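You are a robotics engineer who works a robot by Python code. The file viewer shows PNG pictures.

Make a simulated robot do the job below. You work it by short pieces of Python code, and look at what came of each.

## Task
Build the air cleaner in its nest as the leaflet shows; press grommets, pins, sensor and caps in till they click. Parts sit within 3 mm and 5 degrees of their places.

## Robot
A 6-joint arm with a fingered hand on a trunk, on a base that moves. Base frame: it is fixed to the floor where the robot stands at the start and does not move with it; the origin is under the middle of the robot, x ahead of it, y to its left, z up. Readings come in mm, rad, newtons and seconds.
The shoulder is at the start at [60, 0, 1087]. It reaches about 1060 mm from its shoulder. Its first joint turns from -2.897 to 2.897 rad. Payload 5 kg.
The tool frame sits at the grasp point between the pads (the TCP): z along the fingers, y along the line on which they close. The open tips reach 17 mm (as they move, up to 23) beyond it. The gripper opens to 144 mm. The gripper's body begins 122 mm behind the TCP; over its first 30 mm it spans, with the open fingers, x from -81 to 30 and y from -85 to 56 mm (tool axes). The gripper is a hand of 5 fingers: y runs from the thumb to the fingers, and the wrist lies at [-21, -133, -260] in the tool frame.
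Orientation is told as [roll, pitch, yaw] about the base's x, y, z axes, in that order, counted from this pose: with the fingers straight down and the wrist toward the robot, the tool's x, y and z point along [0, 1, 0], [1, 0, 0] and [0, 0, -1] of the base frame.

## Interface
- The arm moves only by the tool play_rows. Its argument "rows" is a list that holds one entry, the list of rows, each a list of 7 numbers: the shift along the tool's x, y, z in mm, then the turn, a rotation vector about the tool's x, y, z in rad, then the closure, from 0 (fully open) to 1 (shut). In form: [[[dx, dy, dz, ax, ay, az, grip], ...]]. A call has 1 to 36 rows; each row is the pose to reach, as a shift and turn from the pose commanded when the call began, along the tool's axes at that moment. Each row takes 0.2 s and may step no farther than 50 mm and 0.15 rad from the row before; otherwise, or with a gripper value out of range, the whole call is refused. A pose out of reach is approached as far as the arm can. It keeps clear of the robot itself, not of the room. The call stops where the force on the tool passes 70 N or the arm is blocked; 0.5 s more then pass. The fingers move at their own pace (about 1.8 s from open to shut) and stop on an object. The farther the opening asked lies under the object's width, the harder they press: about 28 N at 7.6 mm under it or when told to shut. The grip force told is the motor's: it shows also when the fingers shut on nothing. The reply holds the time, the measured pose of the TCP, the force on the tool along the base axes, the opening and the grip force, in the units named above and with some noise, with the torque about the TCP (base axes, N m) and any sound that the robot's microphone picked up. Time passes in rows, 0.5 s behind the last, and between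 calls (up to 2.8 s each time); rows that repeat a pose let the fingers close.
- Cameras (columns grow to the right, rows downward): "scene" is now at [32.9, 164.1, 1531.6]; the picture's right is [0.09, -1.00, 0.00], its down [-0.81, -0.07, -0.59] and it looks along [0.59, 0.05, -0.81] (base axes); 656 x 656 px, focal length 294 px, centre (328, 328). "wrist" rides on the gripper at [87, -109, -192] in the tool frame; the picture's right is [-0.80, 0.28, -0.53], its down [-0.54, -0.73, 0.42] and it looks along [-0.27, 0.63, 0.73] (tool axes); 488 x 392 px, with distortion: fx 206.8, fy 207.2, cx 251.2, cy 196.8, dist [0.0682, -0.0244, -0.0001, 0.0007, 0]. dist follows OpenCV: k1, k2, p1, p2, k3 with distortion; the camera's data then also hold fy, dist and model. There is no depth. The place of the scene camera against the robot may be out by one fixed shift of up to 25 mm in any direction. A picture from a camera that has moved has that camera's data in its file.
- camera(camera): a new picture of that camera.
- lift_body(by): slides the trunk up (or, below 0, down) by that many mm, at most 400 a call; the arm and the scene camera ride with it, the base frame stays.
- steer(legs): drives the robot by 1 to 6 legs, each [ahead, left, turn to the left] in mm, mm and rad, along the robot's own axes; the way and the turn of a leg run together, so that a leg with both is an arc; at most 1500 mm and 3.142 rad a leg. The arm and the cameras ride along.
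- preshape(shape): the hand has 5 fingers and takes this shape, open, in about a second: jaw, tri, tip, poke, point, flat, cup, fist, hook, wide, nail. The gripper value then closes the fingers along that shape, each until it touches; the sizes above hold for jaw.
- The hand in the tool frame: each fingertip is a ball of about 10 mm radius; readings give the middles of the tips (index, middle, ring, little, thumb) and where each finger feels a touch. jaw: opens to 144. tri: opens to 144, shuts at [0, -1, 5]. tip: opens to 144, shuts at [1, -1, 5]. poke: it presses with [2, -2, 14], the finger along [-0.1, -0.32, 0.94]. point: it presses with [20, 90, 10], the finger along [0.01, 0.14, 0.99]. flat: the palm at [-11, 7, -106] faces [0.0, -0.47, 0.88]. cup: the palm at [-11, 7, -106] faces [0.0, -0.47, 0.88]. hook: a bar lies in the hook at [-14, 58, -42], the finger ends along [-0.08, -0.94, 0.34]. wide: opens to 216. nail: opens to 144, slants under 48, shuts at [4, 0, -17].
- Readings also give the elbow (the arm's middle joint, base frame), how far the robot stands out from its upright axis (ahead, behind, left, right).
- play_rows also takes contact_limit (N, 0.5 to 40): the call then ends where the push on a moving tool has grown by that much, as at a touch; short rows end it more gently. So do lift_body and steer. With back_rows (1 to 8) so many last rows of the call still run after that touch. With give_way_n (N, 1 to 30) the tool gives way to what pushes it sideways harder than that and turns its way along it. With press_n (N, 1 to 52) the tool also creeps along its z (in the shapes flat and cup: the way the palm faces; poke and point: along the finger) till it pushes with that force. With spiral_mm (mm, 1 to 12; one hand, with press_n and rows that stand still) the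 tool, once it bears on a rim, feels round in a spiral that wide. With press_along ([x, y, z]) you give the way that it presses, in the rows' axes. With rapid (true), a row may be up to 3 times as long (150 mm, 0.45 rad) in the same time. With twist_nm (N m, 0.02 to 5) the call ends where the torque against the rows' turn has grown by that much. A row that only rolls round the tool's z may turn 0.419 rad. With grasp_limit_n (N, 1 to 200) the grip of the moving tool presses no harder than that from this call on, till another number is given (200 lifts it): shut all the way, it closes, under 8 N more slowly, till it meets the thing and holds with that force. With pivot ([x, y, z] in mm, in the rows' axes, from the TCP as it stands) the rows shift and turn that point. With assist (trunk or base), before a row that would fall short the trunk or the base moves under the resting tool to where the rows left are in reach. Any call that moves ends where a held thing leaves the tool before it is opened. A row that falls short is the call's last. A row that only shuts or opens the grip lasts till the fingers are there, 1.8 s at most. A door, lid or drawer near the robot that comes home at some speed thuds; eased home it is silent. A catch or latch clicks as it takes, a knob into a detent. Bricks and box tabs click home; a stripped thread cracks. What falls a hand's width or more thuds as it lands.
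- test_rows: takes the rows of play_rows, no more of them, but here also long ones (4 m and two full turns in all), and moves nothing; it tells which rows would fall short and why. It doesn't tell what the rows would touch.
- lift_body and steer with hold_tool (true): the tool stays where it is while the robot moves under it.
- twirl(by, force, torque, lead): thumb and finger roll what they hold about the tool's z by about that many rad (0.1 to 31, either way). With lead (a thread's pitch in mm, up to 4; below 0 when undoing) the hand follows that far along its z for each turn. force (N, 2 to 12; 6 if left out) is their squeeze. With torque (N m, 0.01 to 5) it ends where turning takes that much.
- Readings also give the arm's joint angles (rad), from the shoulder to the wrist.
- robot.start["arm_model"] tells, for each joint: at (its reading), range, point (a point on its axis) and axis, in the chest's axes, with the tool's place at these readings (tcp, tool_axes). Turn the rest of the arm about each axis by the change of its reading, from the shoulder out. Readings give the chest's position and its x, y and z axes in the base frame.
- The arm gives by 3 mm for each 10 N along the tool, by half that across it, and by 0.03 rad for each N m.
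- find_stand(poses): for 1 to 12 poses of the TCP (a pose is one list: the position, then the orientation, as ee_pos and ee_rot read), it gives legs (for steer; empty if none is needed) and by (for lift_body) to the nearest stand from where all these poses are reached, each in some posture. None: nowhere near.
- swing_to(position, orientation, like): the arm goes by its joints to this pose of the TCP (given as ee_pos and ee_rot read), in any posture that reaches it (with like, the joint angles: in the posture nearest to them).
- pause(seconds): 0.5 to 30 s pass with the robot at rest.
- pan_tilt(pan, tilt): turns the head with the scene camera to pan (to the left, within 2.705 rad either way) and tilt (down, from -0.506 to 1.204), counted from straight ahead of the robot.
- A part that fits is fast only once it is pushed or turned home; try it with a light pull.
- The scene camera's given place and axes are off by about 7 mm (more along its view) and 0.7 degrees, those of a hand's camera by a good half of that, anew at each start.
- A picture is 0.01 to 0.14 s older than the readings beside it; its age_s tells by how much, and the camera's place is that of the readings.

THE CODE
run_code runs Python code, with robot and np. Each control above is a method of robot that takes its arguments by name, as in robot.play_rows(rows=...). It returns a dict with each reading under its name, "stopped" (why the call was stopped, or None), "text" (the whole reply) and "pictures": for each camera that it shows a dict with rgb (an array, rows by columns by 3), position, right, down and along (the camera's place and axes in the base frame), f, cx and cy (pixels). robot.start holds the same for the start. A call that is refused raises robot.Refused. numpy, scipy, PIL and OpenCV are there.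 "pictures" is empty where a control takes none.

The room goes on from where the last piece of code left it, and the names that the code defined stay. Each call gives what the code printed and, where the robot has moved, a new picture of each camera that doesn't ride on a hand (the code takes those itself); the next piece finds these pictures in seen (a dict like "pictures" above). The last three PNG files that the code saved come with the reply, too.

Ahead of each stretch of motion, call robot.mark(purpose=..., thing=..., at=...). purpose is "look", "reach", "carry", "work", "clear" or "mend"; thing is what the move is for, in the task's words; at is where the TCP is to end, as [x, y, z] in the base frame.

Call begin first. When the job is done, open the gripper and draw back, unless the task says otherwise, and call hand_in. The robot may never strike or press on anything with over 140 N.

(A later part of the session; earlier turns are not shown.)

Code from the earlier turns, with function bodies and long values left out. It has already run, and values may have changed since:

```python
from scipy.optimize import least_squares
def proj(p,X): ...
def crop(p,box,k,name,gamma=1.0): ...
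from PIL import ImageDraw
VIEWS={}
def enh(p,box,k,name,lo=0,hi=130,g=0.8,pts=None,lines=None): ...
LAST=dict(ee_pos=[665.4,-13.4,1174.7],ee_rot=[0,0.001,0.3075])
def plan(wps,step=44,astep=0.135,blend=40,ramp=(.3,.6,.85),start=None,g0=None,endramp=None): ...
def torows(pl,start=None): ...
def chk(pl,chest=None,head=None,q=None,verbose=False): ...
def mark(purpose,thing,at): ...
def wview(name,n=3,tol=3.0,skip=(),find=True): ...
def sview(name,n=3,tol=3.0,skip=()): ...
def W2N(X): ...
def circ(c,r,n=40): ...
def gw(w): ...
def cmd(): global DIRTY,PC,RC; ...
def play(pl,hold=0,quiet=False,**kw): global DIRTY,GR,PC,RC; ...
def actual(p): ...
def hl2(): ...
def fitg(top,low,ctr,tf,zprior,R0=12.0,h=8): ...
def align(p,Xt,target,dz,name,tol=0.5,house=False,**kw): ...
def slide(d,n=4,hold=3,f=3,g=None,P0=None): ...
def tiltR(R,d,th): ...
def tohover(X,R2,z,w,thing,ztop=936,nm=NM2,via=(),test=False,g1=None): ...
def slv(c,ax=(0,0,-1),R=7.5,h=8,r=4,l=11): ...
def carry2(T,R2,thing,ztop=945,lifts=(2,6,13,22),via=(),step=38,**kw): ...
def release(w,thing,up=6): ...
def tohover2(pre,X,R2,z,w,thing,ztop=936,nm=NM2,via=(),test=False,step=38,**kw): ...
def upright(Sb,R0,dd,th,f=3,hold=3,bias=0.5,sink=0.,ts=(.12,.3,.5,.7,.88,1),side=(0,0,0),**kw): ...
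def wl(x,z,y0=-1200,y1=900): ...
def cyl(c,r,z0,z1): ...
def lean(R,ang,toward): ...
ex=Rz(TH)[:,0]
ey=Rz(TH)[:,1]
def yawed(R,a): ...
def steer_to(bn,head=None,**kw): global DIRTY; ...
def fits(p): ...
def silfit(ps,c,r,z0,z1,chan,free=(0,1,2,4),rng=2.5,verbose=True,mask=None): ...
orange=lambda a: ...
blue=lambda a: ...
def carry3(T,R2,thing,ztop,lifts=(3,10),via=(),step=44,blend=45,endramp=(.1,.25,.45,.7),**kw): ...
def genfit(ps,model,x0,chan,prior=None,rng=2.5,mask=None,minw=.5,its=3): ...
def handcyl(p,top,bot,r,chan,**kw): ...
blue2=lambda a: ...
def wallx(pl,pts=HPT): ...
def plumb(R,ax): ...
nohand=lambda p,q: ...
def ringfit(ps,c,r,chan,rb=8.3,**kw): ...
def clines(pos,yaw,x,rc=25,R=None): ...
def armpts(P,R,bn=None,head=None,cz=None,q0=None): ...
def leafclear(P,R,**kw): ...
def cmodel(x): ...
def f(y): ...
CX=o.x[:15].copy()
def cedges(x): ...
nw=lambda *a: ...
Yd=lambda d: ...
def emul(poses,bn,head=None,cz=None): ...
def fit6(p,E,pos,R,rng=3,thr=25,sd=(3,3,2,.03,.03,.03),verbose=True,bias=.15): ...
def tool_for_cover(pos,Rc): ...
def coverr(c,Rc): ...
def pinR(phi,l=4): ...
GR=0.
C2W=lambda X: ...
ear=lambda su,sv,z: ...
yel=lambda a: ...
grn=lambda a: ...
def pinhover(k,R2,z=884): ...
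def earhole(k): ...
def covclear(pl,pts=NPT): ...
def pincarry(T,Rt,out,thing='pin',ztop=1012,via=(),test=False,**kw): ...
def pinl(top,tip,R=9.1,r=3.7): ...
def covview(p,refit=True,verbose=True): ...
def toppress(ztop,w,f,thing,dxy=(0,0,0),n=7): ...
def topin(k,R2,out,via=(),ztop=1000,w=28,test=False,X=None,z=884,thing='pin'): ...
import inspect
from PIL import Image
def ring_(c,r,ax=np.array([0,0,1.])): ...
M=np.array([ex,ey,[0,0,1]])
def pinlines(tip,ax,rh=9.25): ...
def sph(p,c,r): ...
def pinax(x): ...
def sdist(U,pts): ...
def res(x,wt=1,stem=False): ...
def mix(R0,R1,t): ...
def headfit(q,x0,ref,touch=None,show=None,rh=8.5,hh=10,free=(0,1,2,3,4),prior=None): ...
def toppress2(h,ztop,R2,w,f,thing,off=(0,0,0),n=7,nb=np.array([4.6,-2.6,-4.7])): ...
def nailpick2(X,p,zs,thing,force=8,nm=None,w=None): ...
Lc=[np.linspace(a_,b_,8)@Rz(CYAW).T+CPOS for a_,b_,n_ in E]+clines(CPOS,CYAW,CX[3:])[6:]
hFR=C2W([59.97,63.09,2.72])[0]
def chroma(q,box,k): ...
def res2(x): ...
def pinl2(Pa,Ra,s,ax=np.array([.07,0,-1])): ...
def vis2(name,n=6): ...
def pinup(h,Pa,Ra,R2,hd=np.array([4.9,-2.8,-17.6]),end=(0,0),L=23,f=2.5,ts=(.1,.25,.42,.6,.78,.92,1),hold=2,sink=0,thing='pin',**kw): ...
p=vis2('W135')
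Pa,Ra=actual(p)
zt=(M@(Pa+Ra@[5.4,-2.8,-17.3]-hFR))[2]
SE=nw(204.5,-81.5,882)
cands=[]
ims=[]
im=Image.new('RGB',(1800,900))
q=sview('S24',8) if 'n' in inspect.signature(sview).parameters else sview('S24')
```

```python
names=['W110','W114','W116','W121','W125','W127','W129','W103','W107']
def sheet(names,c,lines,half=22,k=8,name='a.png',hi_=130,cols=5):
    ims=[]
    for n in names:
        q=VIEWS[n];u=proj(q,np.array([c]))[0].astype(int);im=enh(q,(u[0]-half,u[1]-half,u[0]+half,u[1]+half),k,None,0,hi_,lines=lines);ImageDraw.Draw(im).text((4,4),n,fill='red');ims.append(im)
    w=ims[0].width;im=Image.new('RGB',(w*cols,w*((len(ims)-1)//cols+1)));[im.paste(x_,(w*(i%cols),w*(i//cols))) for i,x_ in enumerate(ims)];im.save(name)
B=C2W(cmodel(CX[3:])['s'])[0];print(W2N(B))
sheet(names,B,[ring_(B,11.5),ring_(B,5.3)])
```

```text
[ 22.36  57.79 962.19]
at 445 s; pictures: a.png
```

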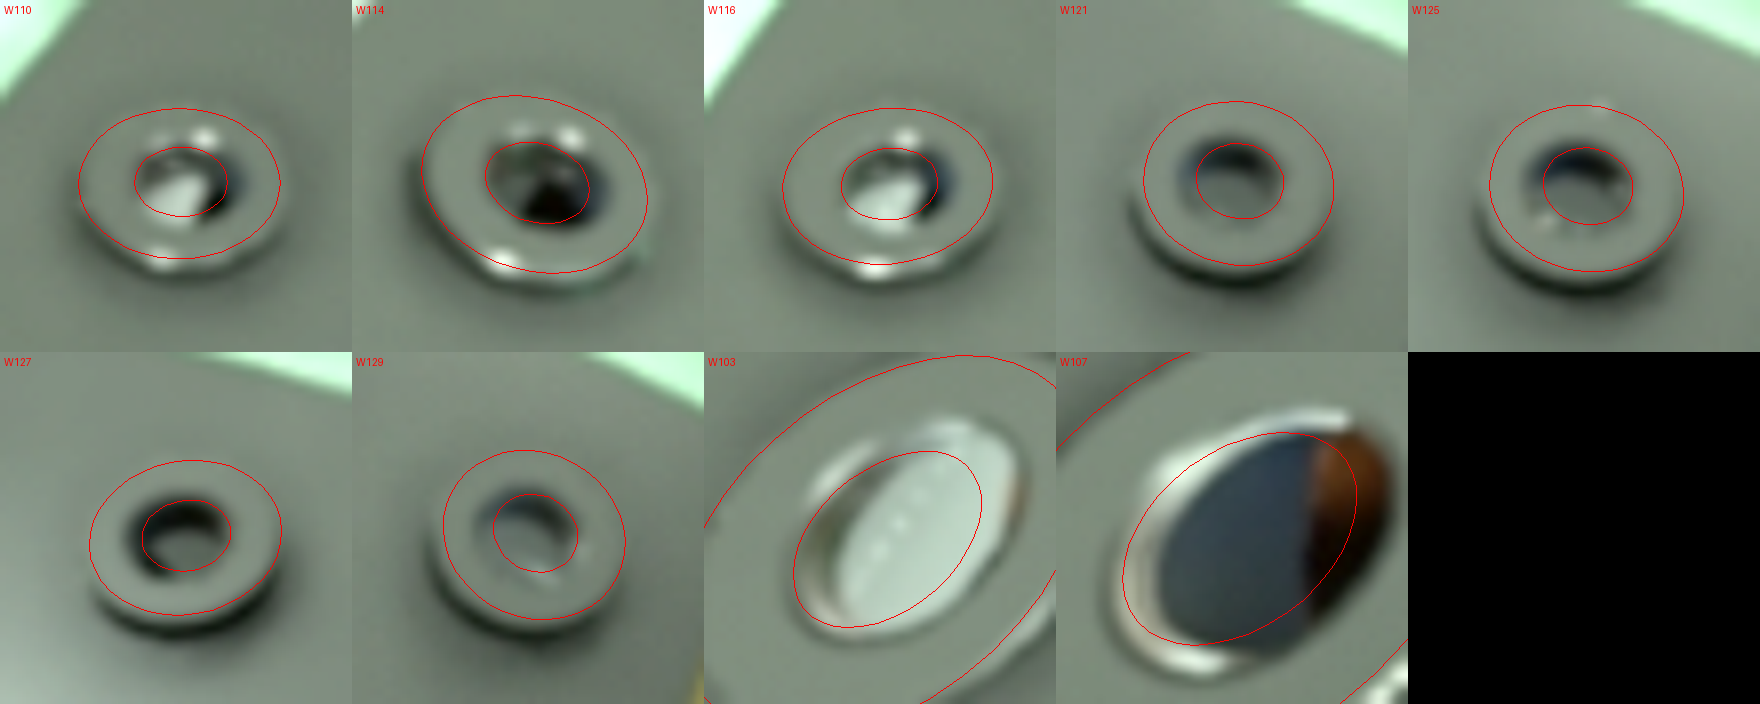

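```python
B=B-1.0*ex
N1=nw(-27.6,72.2,968);N2=nw(-30.3,30.3,968)
L=[ring_(c_+[0,0,z],4.5) for c_ in (N1,N2) for z in (0,-11.7)]
sheet(['W110','W114','W116','W121','W125','W129','W103','W107','W115','W133'],N1-[0,0,5],L,half=22,k=8,name='a.png')
sheet(['W110','W114','W116','W121','W125','W129','W103','W107','W115','W133'],N2-[0,0,5],L,half=22,k=8,name='b.png')
dk=lambda a:a[...,1]-a[...,0]*1.0-(a[...,2]*.3)
ps=[VIEWS[n] for n in ('W109','W101','W100','W21','W99','W20','W22','W14','W13','W84')]
def smodel(x): return np.r_[circ([x[0],x[1],869.8],x[2],40)[:-1],circ([x[0],x[1],x[3]],x[2],40)[:-1]]
sat=lambda a:(a[...,1]-(a[...,0]+a[...,2])/2)/(a.sum(-1)+30)*400
xs=genfit(ps,smodel,[*SE[:2],10,886],sat);print(W2N([xs[0],xs[1],0]))
sheet(['W109','W101','W100','W21','W99','W20','W22','W14','W13','W84'],SE,[ring_(np.r_[xs[:2],z],r_) for z,r_ in ((869.8,xs[2]),(xs[3],xs[2]),(893.5,5.8))],name='c.png',hi_=220)
```

```text
fit [709.73 348.25   9.91 885.79] n 490 med 0.32
[204.67 -81.84   0.  ]
at 445 s; pictures: a.png, b.png, c.png
```

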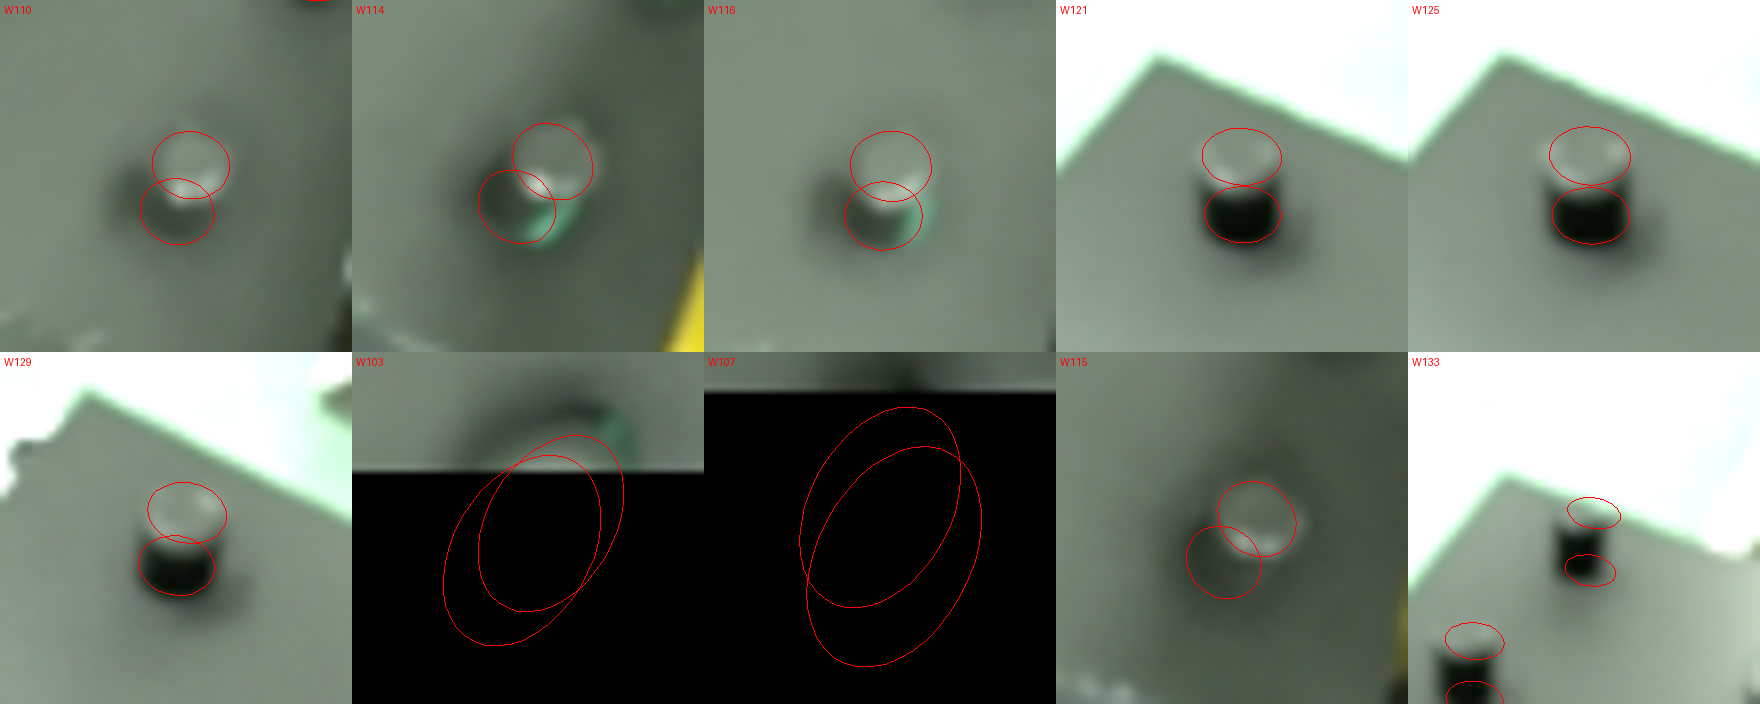

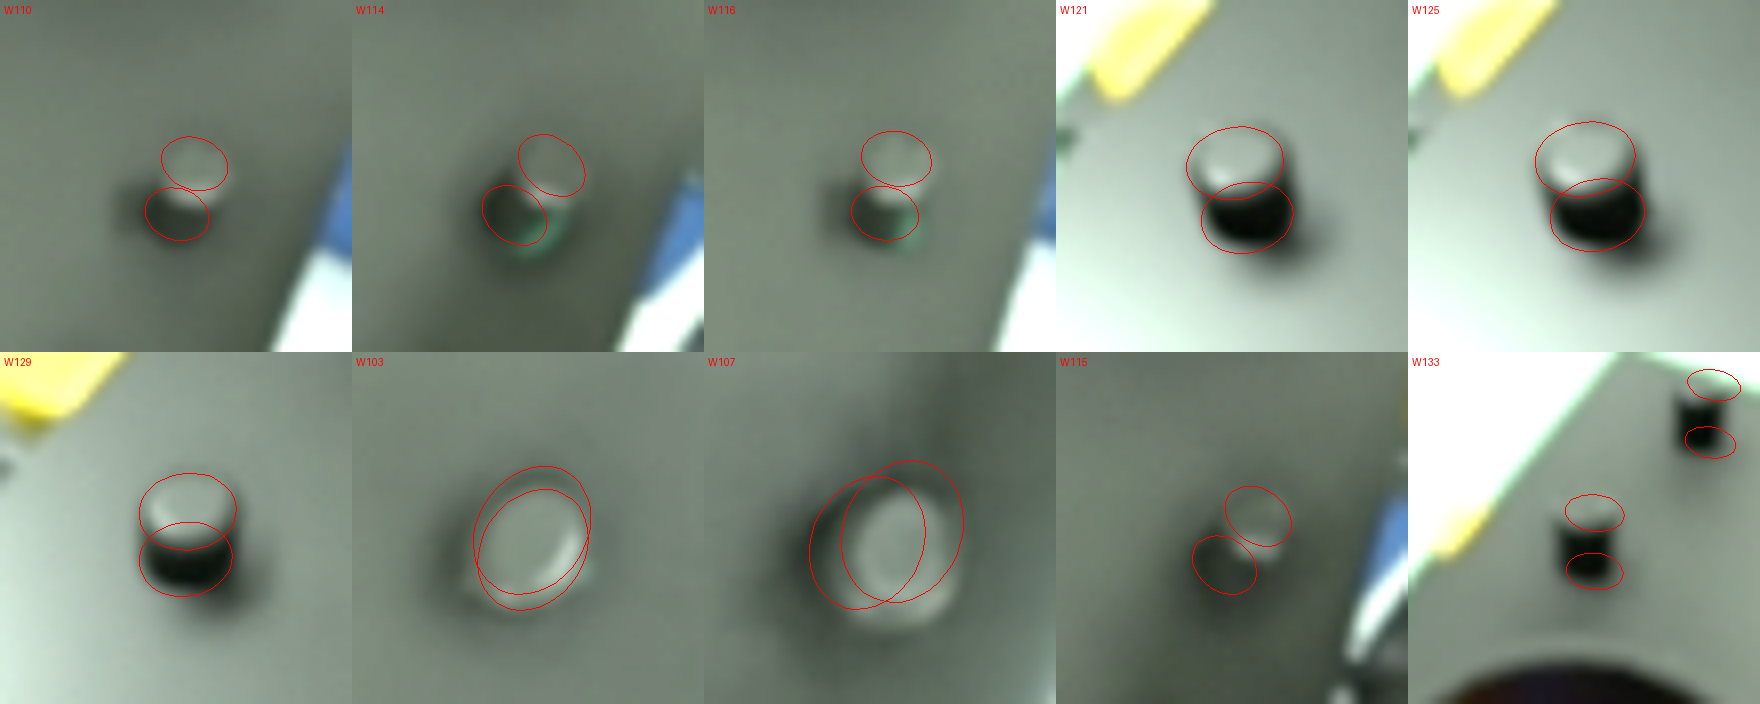

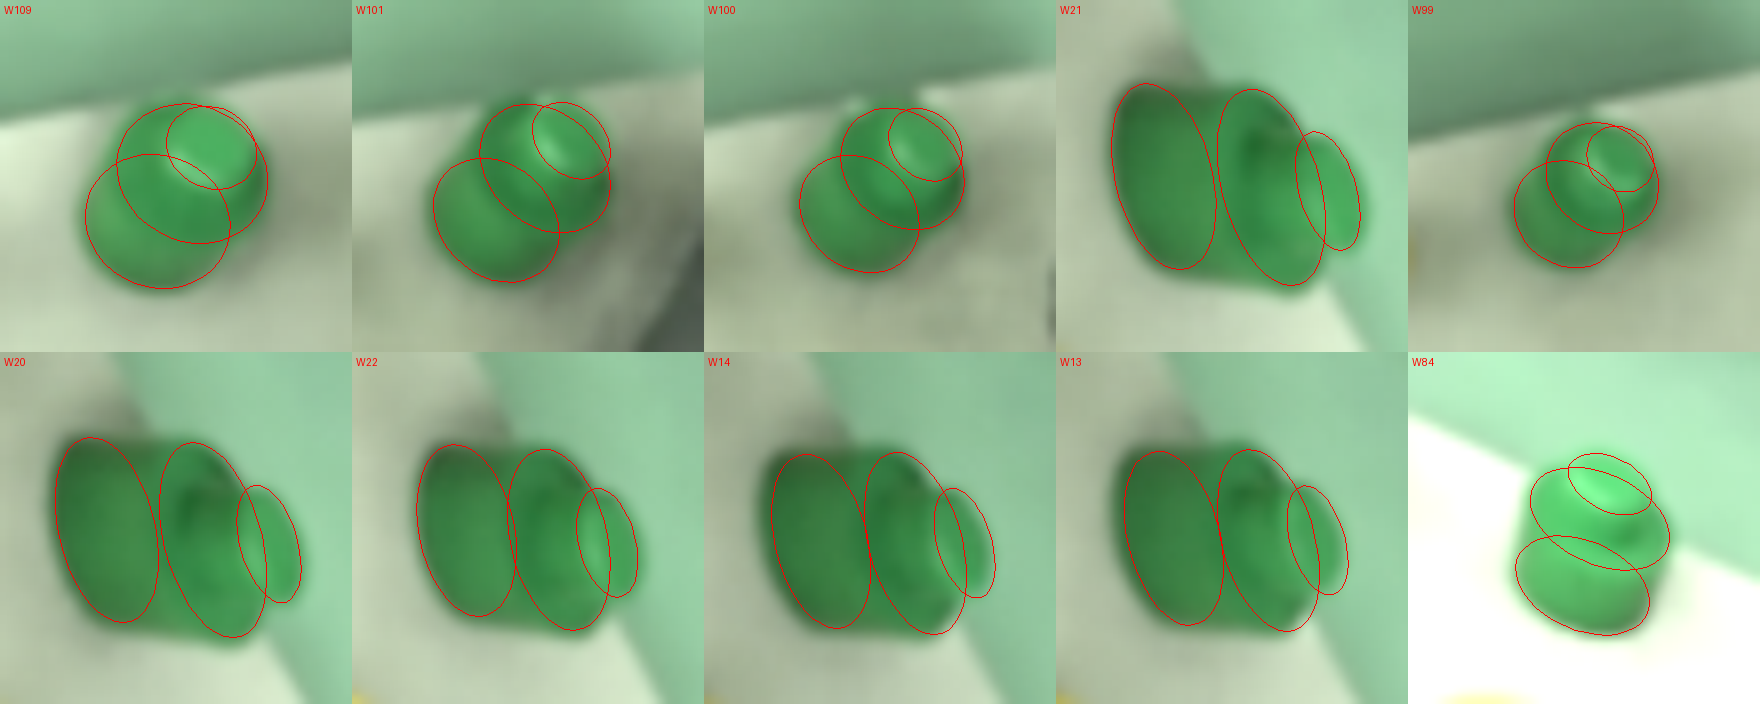

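```python
SE=np.r_[xs[:2],880];R2=pinR(45,0);NT=np.array([3.5,-2.2,-11.])
pl=topin(None,R2,ex,ztop=955,test=True,w=29,X=SE,z=888,thing='sensor');print(np.array([W2N(q[0]) for q in pl]).round().tolist())
r=topin(None,R2,ex,ztop=955,w=29,X=SE,z=888,thing='sensor')
p=vis2('W136',4)
Pa,Ra=actual(p);print(Ra.T@(SE-Pa))
enh(p,(180,160,320,300),6,'a.png',0,255,lines=[ring_(np.r_[xs[:2],z],r_) for z,r_ in ((869.8,10.3),(886,10.3),(893.7,5.9))])
```

```text
n 12 maxerr 0.0 q end [-0.1   0.22  0.    1.84  0.46  0.76 -1.31] min|q5| 0.76 max q3 1.84 min q3 1.74 maxstep 0.16
every row is in reach leaf [555. 386. 171.] cover [2.2, 6.1, 10.8, 30.1, 50.5, 64.4, 78.8, 93.7, 104.7, 101.7, 88.4, 83.1]
[[66.0, -55.0, 921.0], [70.0, -55.0, 935.0], [74.0, -55.0, 948.0], [94.0, -59.0, 954.0], [116.0, -63.0, 954.0], [138.0, -68.0, 953.0], [159.0, -72.0, 952.0], [181.0, -77.0, 951.0], [203.0, -82.0, 941.0], [209.0, -83.0, 912.0], [209.0, -83.0, 894.0], [209.0, -83.0, 888.0]]
n 12 maxerr 0.0 q end [-0.1   0.22  0.    1.84  0.46  0.76 -1.31] min|q5| 0.76 max q3 1.84 min q3 1.74 maxstep 0.16
every row is in reach leaf [555. 386. 171.] cover [2.2, 6.1, 10.8, 30.1, 50.5, 64.4, 78.8, 93.7, 104.7, 101.7, 88.4, 83.1]
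t 448.1 pos [712.8, 348.3, 887.2] rot [0.0, 0.005, 1.077] F [0.0, -0.8, 0.7] T [0.01, -0.02, -0.02] w 27.8 gf 0.0 q [-0.096, 0.215, 0.0, 1.848, 0.459, 0.763, -1.312] chest z 969.1  
  >> ['mean force: [0.13, -0.09, -0.12]', "joints allow a turn about the tool's z of: [0.349, -1.571]"]
   err [-1.05 -0.22 -0.8 ] [-4.4   2.37  0.3 ] tips [4.4, 25.1, -16.0] [3.5, -26.5, -18.7]
W136 ['NFL', 'NFR', 'H1R', 'H2R'] d [-0.1   0.28 -0.55] [ 0.52  0.04 -0.6 ] rms 0.07 bad [] actual-cmd [-1.15  0.06 -1.35]
[ 2.46 -1.68  6.66]
at 448 s; pictures: scene, a.png
```

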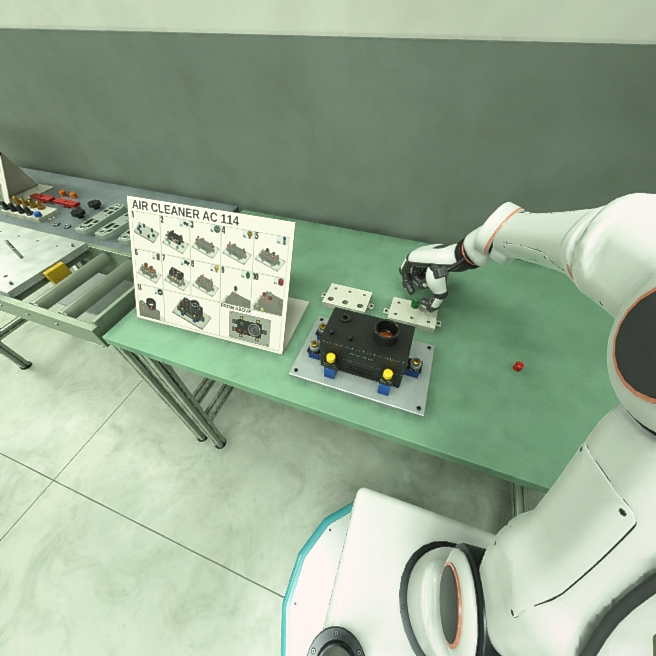

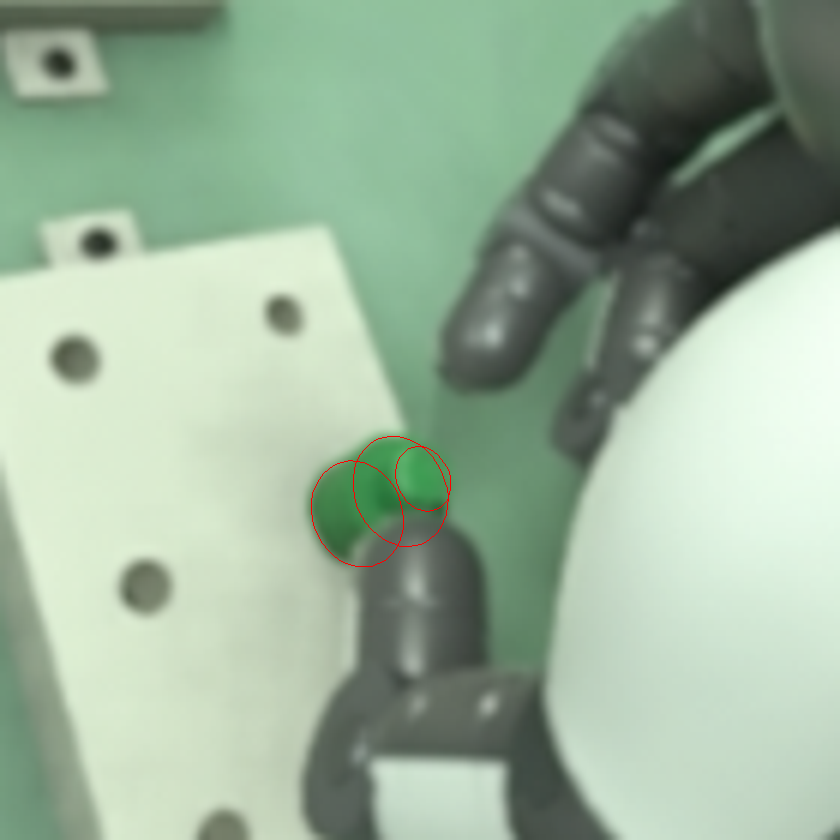

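```python
P,R=cmd();off=SE-(Pa+Ra@NT);T=np.r_[P[:2]+off[:2],865.8]
mark('reach','sensor',T)
pl=plan([(T+[0,0,8],R,gw(25)),(T,None)],start=cmd(),step=8,blend=4,ramp=(1,),endramp=(.4,))
r=play(pl+[(T,R,gw(25))]+[(T,R,1.0)]*3,grasp_limit_n=12)
p=vis2('W137',4);Pa,Ra=actual(p);print(Ra.T@(np.r_[SE[:2],886]-Pa),Ra.T@(np.r_[SE[:2],869.8]-Pa))
enh(p,(217,207,277,267),12,'a.png',0,220,lines=[ring_(np.r_[xs[:2],z],r_) for z,r_ in ((869.8,10.3),(886,10.3),(893.7,5.9))])
```

```text
t 450.9 pos [715.4, 347.1, 865.4] rot [0.0, 0.005, 1.077] F [0.0, 0.2, 0.0] T [0.01, -0.01, 0.01] w 16.0 gf 12.2 q [-0.093, 0.243, 0.0, 1.868, 0.511, 0.721, -1.354] chest z 969.1  
  >> ['mean force: [0.08, -0.12, -0.01]', 'touch: [[5.0, 9.4, -16.4], -, -, -, [5.0, -11.1, -18.6]]', "joints allow a turn about the tool's z of: [0.349, -1.571]"]
   err [ 0.42 -1.33 -0.4 ] [-4.4   2.37  0.3 ] tips [4.8, 17.8, -15.2] [2.7, -20.4, -19.0]
W137 ['NFL', 'NFR', 'H1R', 'H2R'] d [-0.34  0.    0.89] [ 0.74  2.26 -5.51] rms 0.48 bad ['NFL', 'H1R'] actual-cmd [ 0.08 -1.32  0.49]
[  5.26  -1.64 -19.69] [ 5.23 -1.57 -3.49]
at 451 s; pictures: scene, a.png
```

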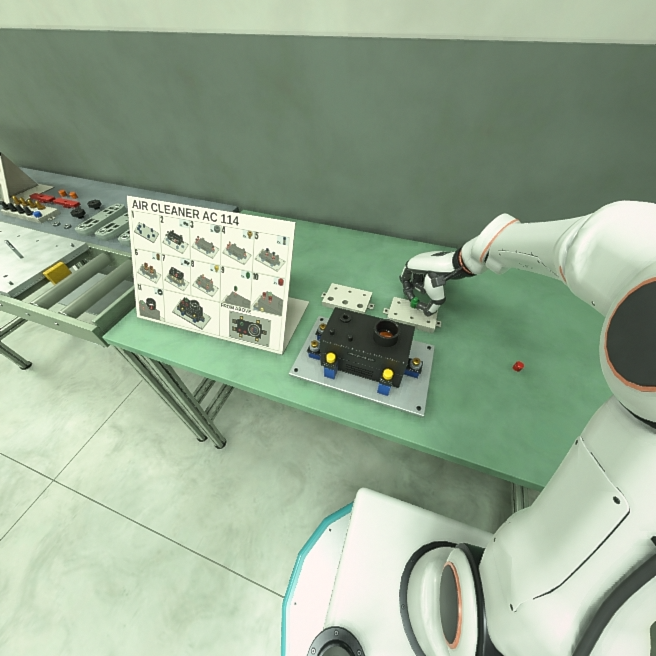

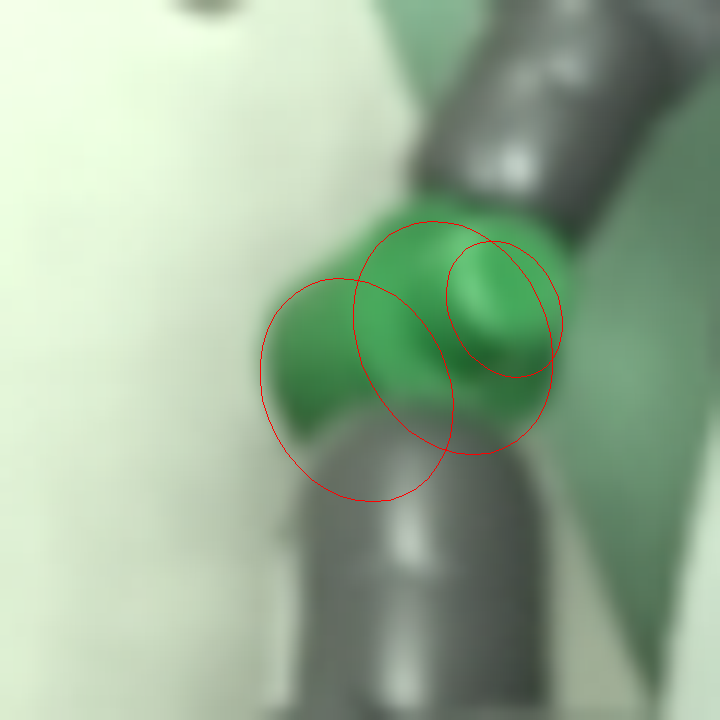

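```python
Rt=pinR(45,15);s=np.array([5,-1.5,12.]);T=B+[0,0,10]-Rt@s;out=-Yd(45)[:,0];print(M@out,W2N(T))
P,R=cmd();pl=[(P+[0,0,z],R,GR) for z in (2,6,13,22,34)]
pl+=plan([(np.r_[P[:2],975],R),(np.r_[T[:2],1003],Rt),(T,None)],start=pl[-1][:2],blend=[60,20],step=42,ramp=(.45,.7),endramp=(.1,.25,.45,.7))
chk(pl);print(robot.test_rows(rows=[torows(pl,cmd())])['text'].split('\n')[0],np.array([leafclear(P_,R_)[2:] for P_,R_,g in pl]).min(0).round(),[covclear([q])[0] for q in pl]);print(np.array([W2N(q[0]) for q in pl]).round().tolist())
```

```text
[ 0.71 -0.71  0.  ] [ 28.04  53.24 982.49]
n 16 maxerr 0.0 q end [-0.37 -0.15  0.    2.05  0.39  0.93 -0.9 ] min|q5| 0.72 max q3 2.05 min q3 1.76 maxstep 0.07
every row is in reach [553. 332.  83.] [68.3, 71.2, 76.5, 83.6, 93.4, 103.5, 109.9, 98.8, 76.1, 57.3, 35.1, 21.2, 23.9, 19.5, 9.7, 5.8]
[[210.0, -83.0, 868.0], [210.0, -83.0, 872.0], [210.0, -83.0, 879.0], [210.0, -83.0, 888.0], [210.0, -83.0, 900.0], [210.0, -83.0, 918.0], [209.0, -83.0, 945.0], [189.0, -68.0, 974.0], [158.0, -44.0, 983.0], [127.0, -21.0, 988.0], [95.0, 3.0, 993.0], [64.0, 26.0, 998.0], [42.0, 43.0, 1001.0], [29.0, 53.0, 996.0], [28.0, 53.0, 986.0], [28.0, 53.0, 982.0]]
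at 451 s; pictures: scene
```

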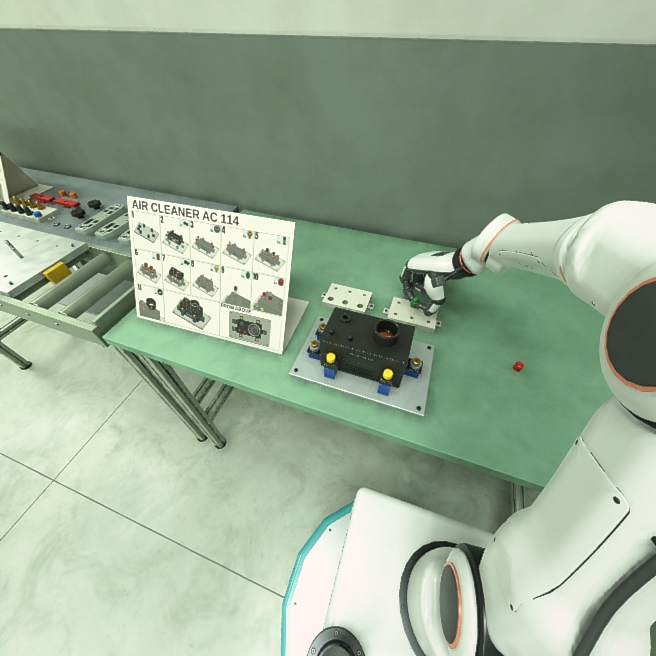

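```python
mark('carry','sensor',T);r=play(pl,hold=1)
p=wview('W138',10,find=False);Pa,Ra=covview(p);print('tip-hole',M@(Pa+Ra@s-B))
def senl(c,a,L=16): return [ring_(c,10.3,a),ring_(c+16.2*a,10.3,a),ring_(c+24*a,5.9,a),ring_(c-L*a,5.3,a)]
c=Pa+Ra@[5,-1.5,-3.8];a=-Ra[:,2]
q=sview('S25',10);fits(q);u=proj(q,np.array([B]))[0].astype(int)
i1=enh(p,(212,207,282,277),12,None,0,180,lines=senl(c,a)+[ring_(B,6.3),ring_(B,12)])
i2=enh(q,(u[0]-20,u[1]-28,u[0]+20,u[1]+12),21,None,0,200,lines=senl(c,a)+[ring_(B,6.3)])
im=Image.new('RGB',(1680,840));im.paste(i1,(0,0));im.paste(i2,(840,0));im.save('a.png')
i1=enh(p,(212,207,282,277),12,None,0,180);i2=enh(q,(u[0]-20,u[1]-28,u[0]+20,u[1]+12),21,None,0,200)
im=Image.new('RGB',(1680,840));im.paste(i1,(0,0));im.paste(i2,(840,0));im.save('b.png')
enh(p,(60,100,400,392),3.4,'c.png',0,200,lines=Lc)
```

```text
t 455.1 pos [501.4, 424.7, 982.8] rot [0.263, 0.002, 1.073] F [-0.7, -0.1, 0.1] T [0.0, 0.01, -0.02] w 15.9 gf 11.9 q [-0.363, -0.154, 0.0, 2.056, 0.391, 0.932, -0.908] chest z 969.2  
  >> ['touch: [[5.8, 9.9, -15.7], -, -, -, [5.1, -10.9, -18.8]]', "joints allow a turn about the tool's z of: [2.793, -1.571]"]
   err [-0.34 -2.21  0.31] [-1.19  2.01 -3.7 ] tips [4.8, 17.8, -15.2] [3.2, -20.1, -19.2]
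fit6 n 60 [ 0.24 -1.3  -1.55] [ -0.82 -13.1    1.93] bias 0.07 med 0.09 sd [0.13 0.1  0.37 4.06 7.53 1.45]
tip-hole [ 0.02 -1.   11.87]
S25 ['NFL', 'NFR', 'NNL', 'NNR', 'H1L', 'H2L', 'H2R', 'C1']
['NFL', 'NFR', 'NNL', 'NNR', 'H1L', 'H2L', 'H2R', 'C1'] [-0.03  0.29 -0.01  0.   -0.    0.  ] rms 0.09303613761196097
at 455 s; pictures: scene, a.png, b.png, c.png
```

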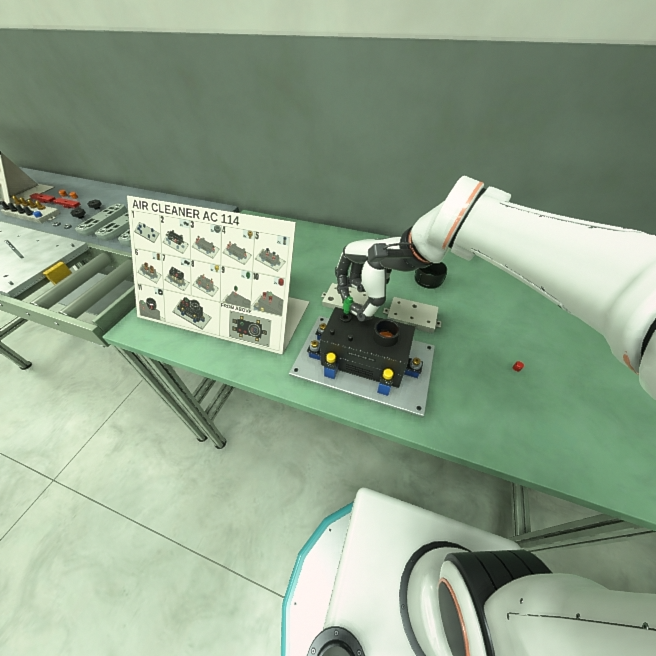

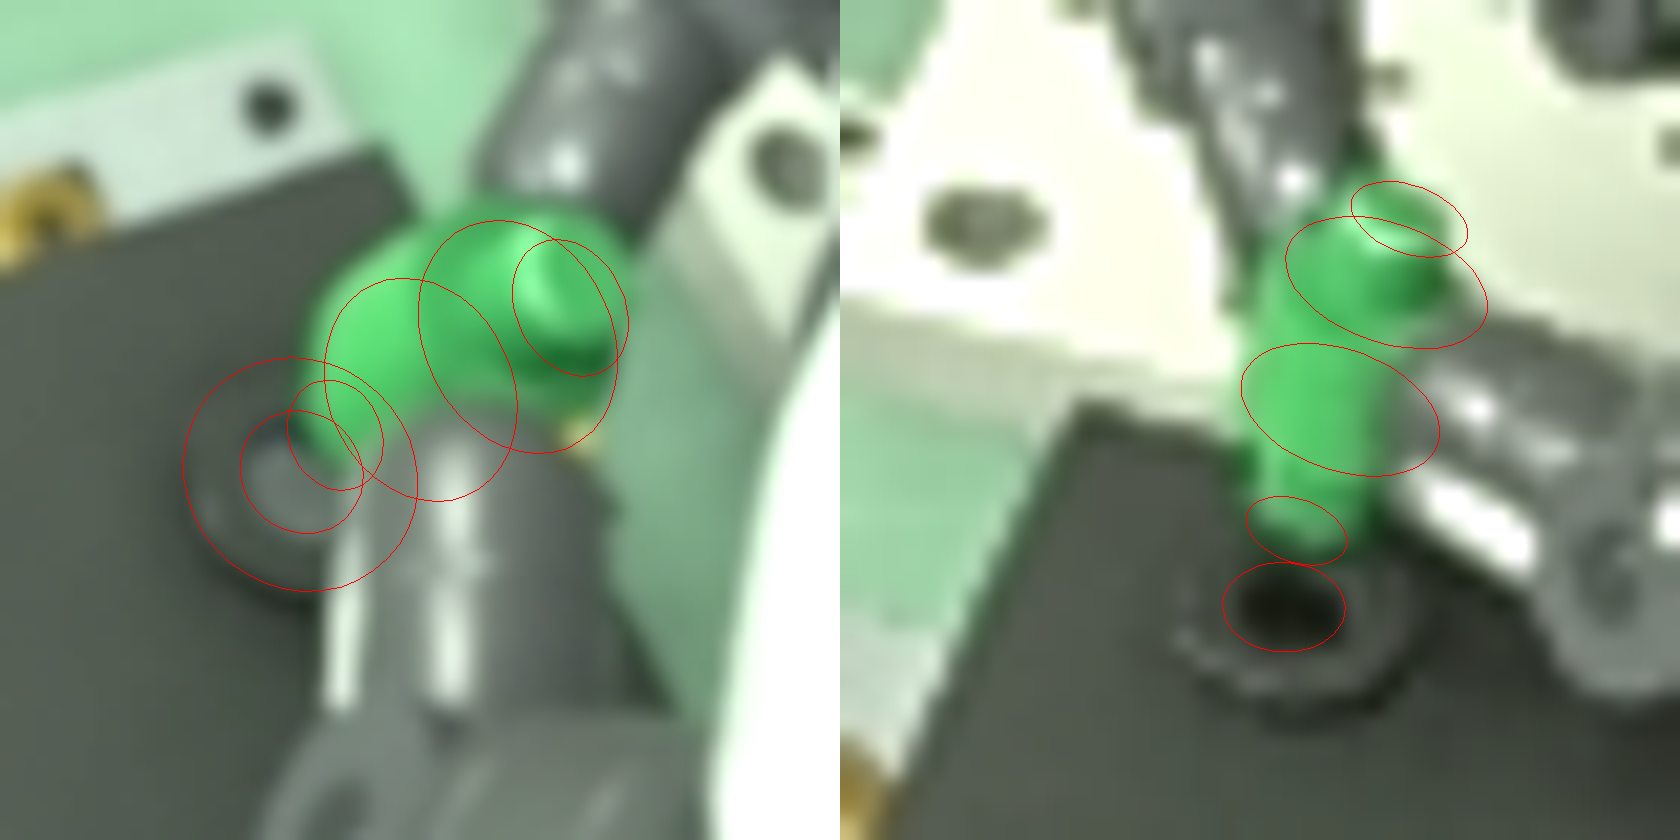

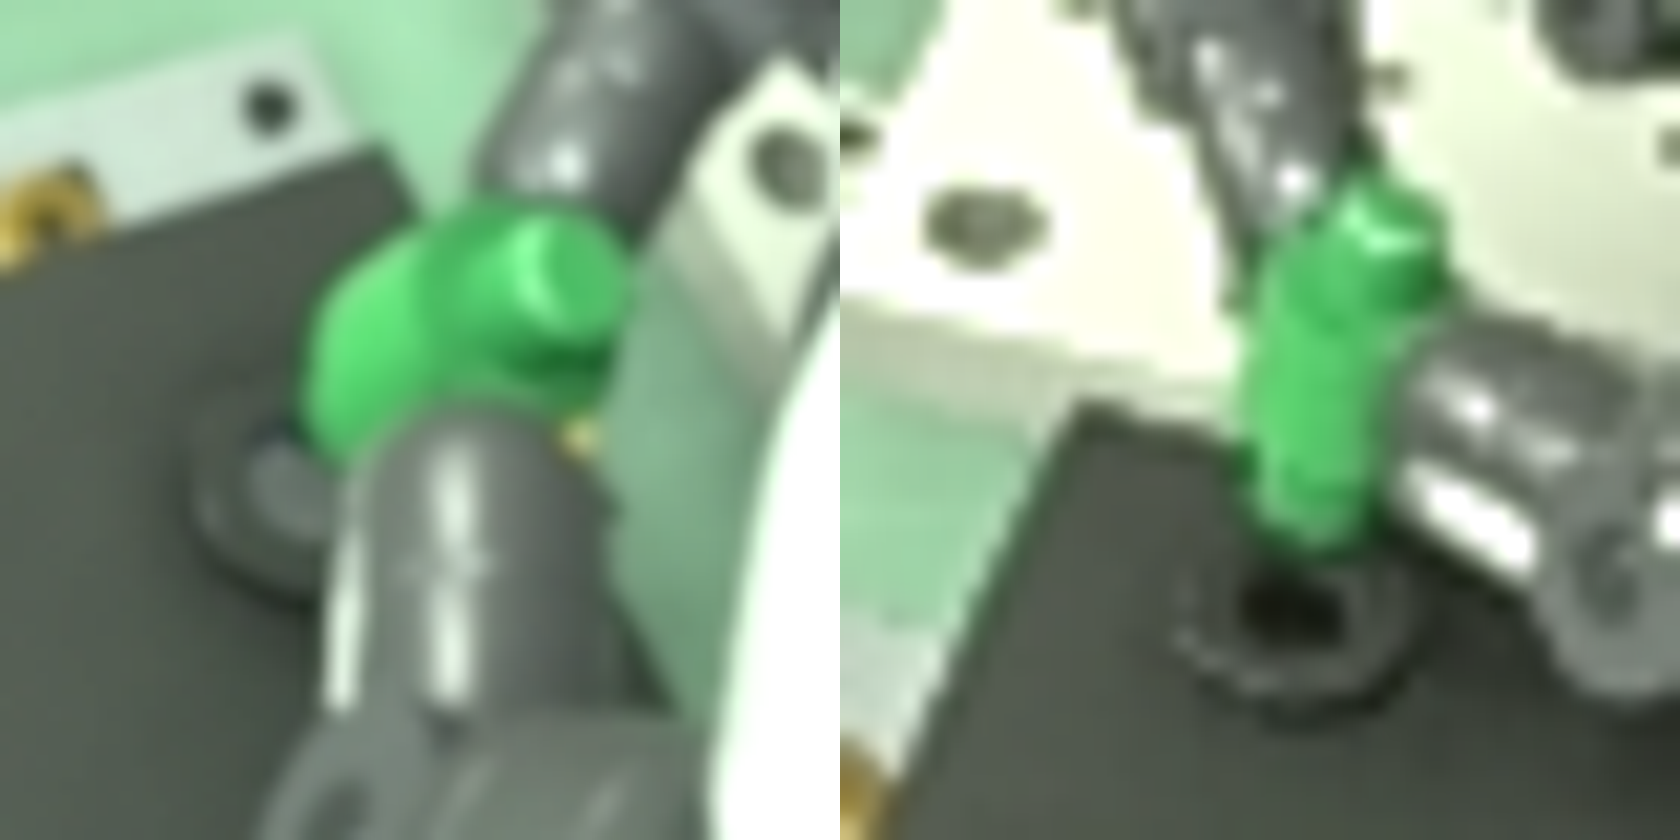

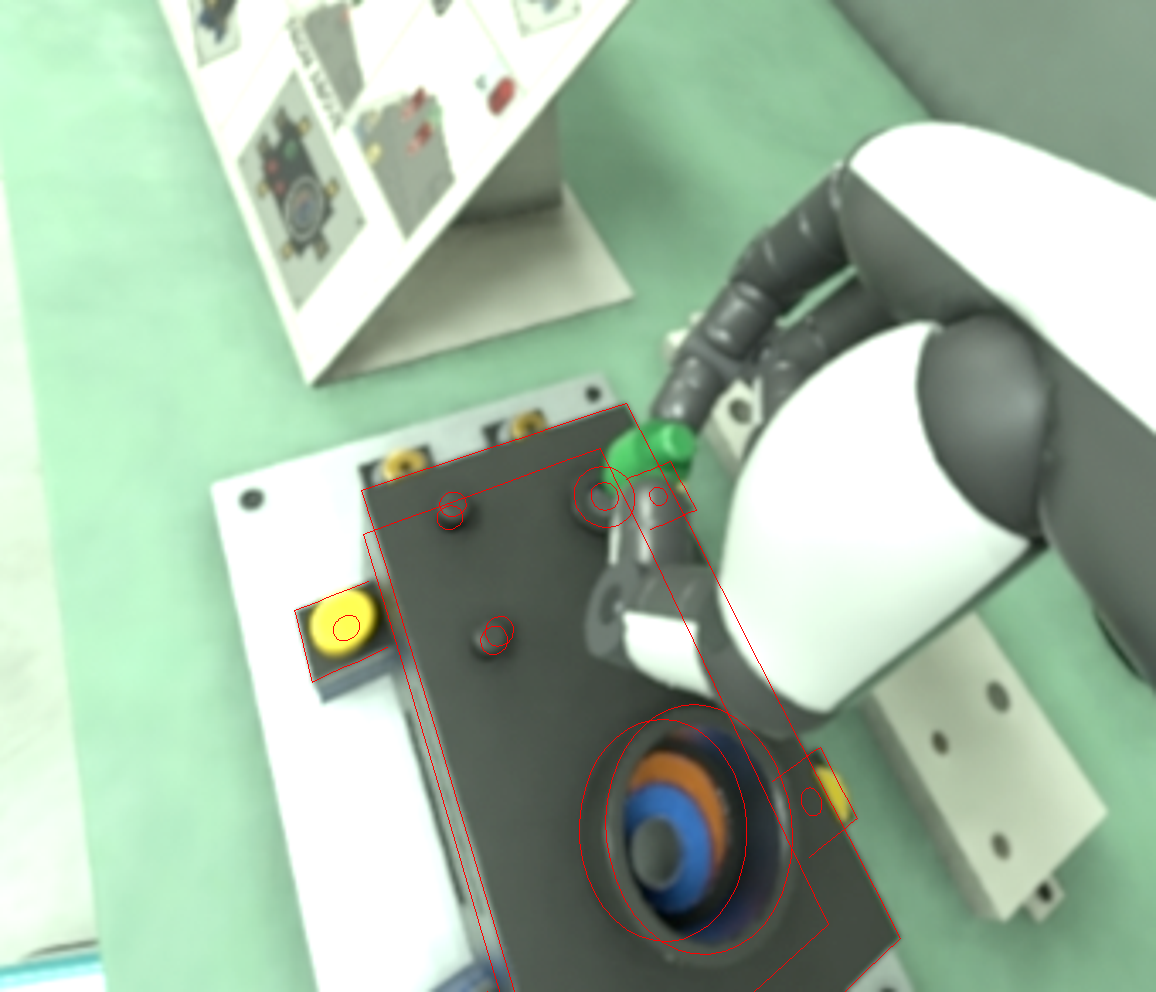

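```python
uo=np.array([u[0]-20,u[1]-28]);W=lambda *a:np.array(a,float)/12+[212,207]-.5;Sx=lambda *a:(np.array(a,float)-[840+7,0])/21+uo-.5
def parts(x):
    a=pinax(x);c=B+M.T@x[:3];L,rs=x[5],x[6]
    return dict(body=np.r_[ring_(c,10.3,a),ring_(c+16.2*a,10.3,a)],con=np.r_[ring_(c+16.2*a,5.9,a),ring_(c+24*a,5.9,a)],stem=np.r_[ring_(c,rs,a),ring_(c-L*a,rs,a)]),c,a
OB=[(p,'body',W((311,345),(322,305),(345,272),(385,243),(430,218),(465,204))),(p,'con',W((590,215),(622,245),(632,285),(560,207))),(p,'stem',W((304,410),(313,445),(335,466))),
    (q,'body',Sx((1268,262),(1252,320),(1238,390),(1245,425))),(q,'con',Sx((1345,195),(1375,177),(1420,187),(1446,225),(1446,265))),(q,'stem',Sx((1258,490),(1268,525),(1290,548),(1320,556),(1352,540),(1364,505)))]
def res3(x):
    Pp,c,a=parts(x);r=[]
    for v,k,U in OB: r+=list((sdist(proj(v,Pp[k]),U)-.15)/.3)
    r+=list((proj(p,np.array([c+24*a]))[0]-W((570,273))[0])/.5)
    for b_ in Pa+np.array(LAST['fingertips'])[[0,4]]@Ra.T:
        v=b_-c;r.append((np.linalg.norm(v-(v@a)*a)-19.0)/1.)
    return np.array(r+[(x[6]-5.3)/.5])
a0=M@-Ra[:,2];o=least_squares(res3,np.r_[M@(c-B),a0[0],a0[1],16,5.3],loss='soft_l1');x=o.x;Pp,c,a=parts(x)
print(x,o.cost,np.sqrt(np.diag(np.linalg.inv(o.jac.T@o.jac))));tip=c-x[5]*a
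print('tip-hole',M@(tip-B),'tilt',np.degrees(np.arcsin(M@a))[:2],'tool c',Ra.T@(c-Pa),'ax',Ra.T@a,'tip',Ra.T@(tip-Pa))
i1=enh(p,(212,207,282,277),12,None,0,180,lines=senl(c,a,x[5])+[ring_(B,6.3),ring_(B,12)])
i2=enh(q,(u[0]-20,u[1]-28,u[0]+20,u[1]+12),21,None,0,200,lines=senl(c,a,x[5])+[ring_(B,6.3)])
im=Image.new('RGB',(1680,840));im.paste(i1,(0,0));im.paste(i2,(840,0));im.save('a.png')
```

```text
[ 3.25 -2.41 26.82  0.27 -0.13 12.46  4.82] 22.678901980228776 [0.82 0.38 1.3  0.05 0.02 1.41 0.46]
tip-hole [-0.06 -0.79 14.92] tilt [15.38 -7.5 ] tool c [ 5.91 -0.32 -3.29] ax [-0.01  0.09 -1.  ] tip [ 6.02 -1.43  9.12]
at 455 s; pictures: a.png
```

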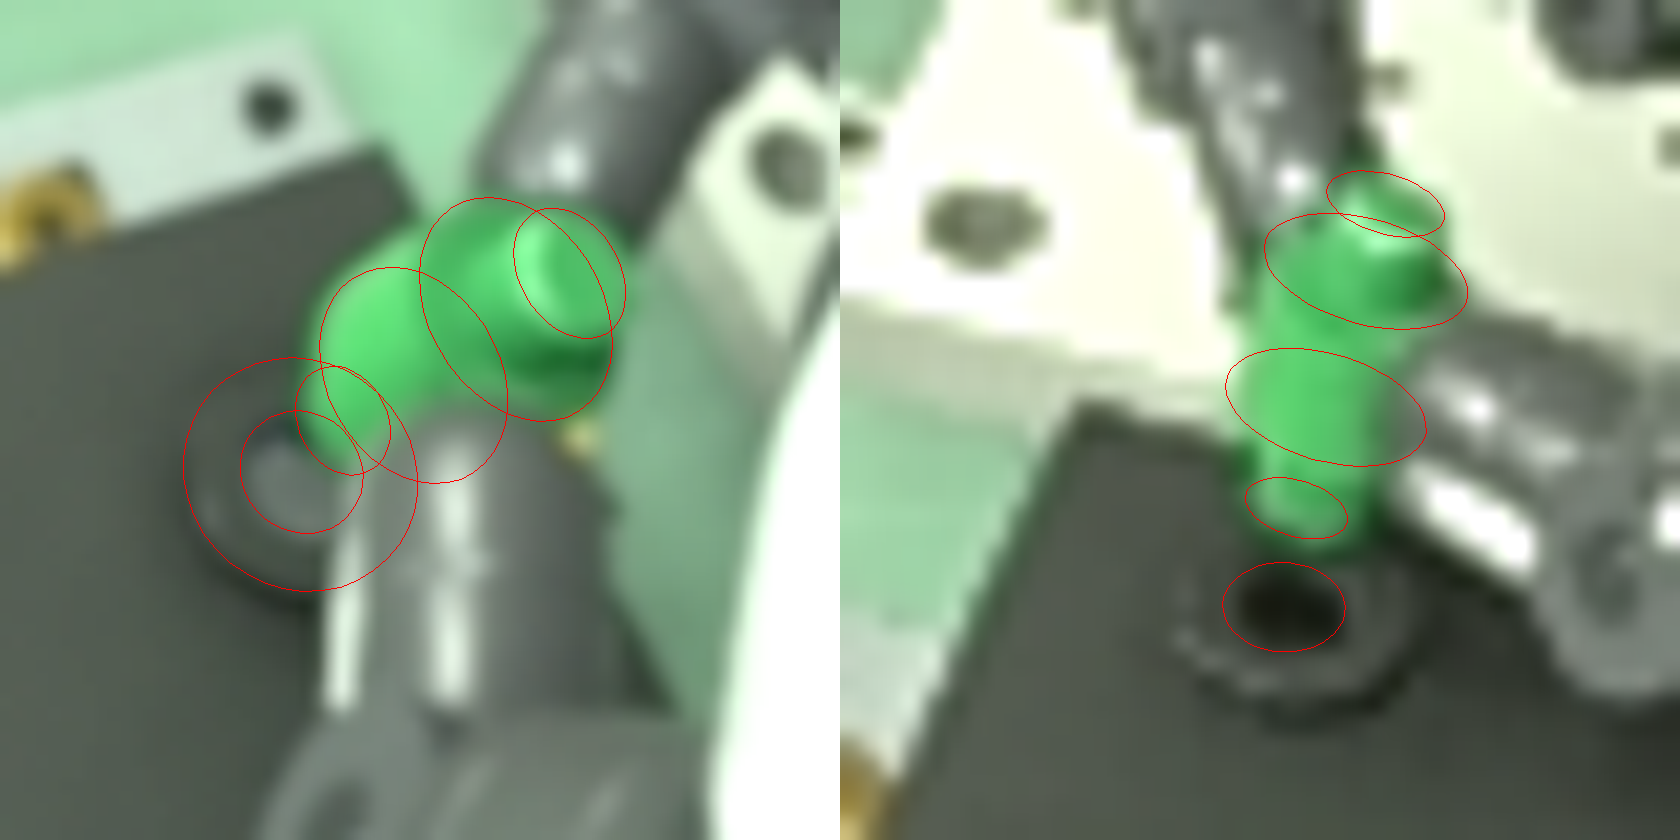

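```python
s=np.array([5.7,-1.4,10.]);d=M@(Pa+Ra@s-B);print(d);P,R=cmd()
T=P+M.T@(np.array([-1.1,.6,4])-d)+np.array(LAST['ee_pos']-P)*[.3,.3,0];mark('carry','sensor',T)
r=play([(P+(T-P)*t,R,GR) for t in (.4,.8,1)],hold=1)
p=wview('W139',10,find=False);Pa,Ra=covview(p);print('tip-hole',M@(Pa+Ra@s-B))
q=sview('S26',10);fits(q);u=proj(q,np.array([B]))[0].astype(int)
CT_,AT_=np.array([5.8,-.5,-3.3]),np.array([0,.075,-1]);
def two(p,q,Pa,Ra):
    c=Pa+Ra@CT_;a=Ra@AT_/np.linalg.norm(AT_)
    i1=enh(p,(212,207,282,277),12,None,0,180,lines=senl(c,a,13.3)+[ring_(B,6.3),ring_(B,12)])
    i2=enh(q,(u[0]-20,u[1]-28,u[0]+20,u[1]+12),21,None,0,200,lines=senl(c,a,13.3)[2:]+[ring_(B,12)])
    im=Image.new('RGB',(1680,840));im.paste(i1,(0,0));im.paste(i2,(840,0));im.save('a.png')
two(p,q,Pa,Ra)
```

```text
[ 0.01 -0.83 13.99]
t 456.3 pos [500.2, 426.5, 973.2] rot [0.263, 0.002, 1.073] F [0.2, 0.8, -1.0] T [-0.02, 0.01, -0.04] w 15.9 gf 12.5 q [-0.367, -0.148, 0.0, 2.075, 0.414, 0.904, -0.918] chest z 969.2  
  >> ['touch: [[5.5, 10.2, -16.3], -, -, -, [5.4, -11.3, -17.7]]', "joints allow a turn about the tool's z of: [2.967, -1.571]"]
   err [ 0.03 -0.79  0.7 ] [-1.19  2.01 -3.7 ] tips [4.8, 17.8, -15.2] [3.2, -20.1, -19.2]
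fit6 n 57 [ 0.14 -0.43 -0.75] [-0.6  -1.41  0.69] bias 0.03 med 0.09 sd [0.14 0.1  0.41 3.77 3.79 1.48]
tip-hole [-1.55  0.65  3.62]
S26 ['NFL', 'NFR', 'NNL', 'NNR', 'H1L', 'H1R', 'H2L', 'H2R', 'C1']
['NFL', 'NFR', 'NNL', 'NNR', 'H1L', 'H1R', 'H2L', 'H2R', 'C1'] [ 0.05  0.38 -0.1  -0.   -0.    0.  ] rms 0.46474421295766555
at 456 s; pictures: scene, a.png
```

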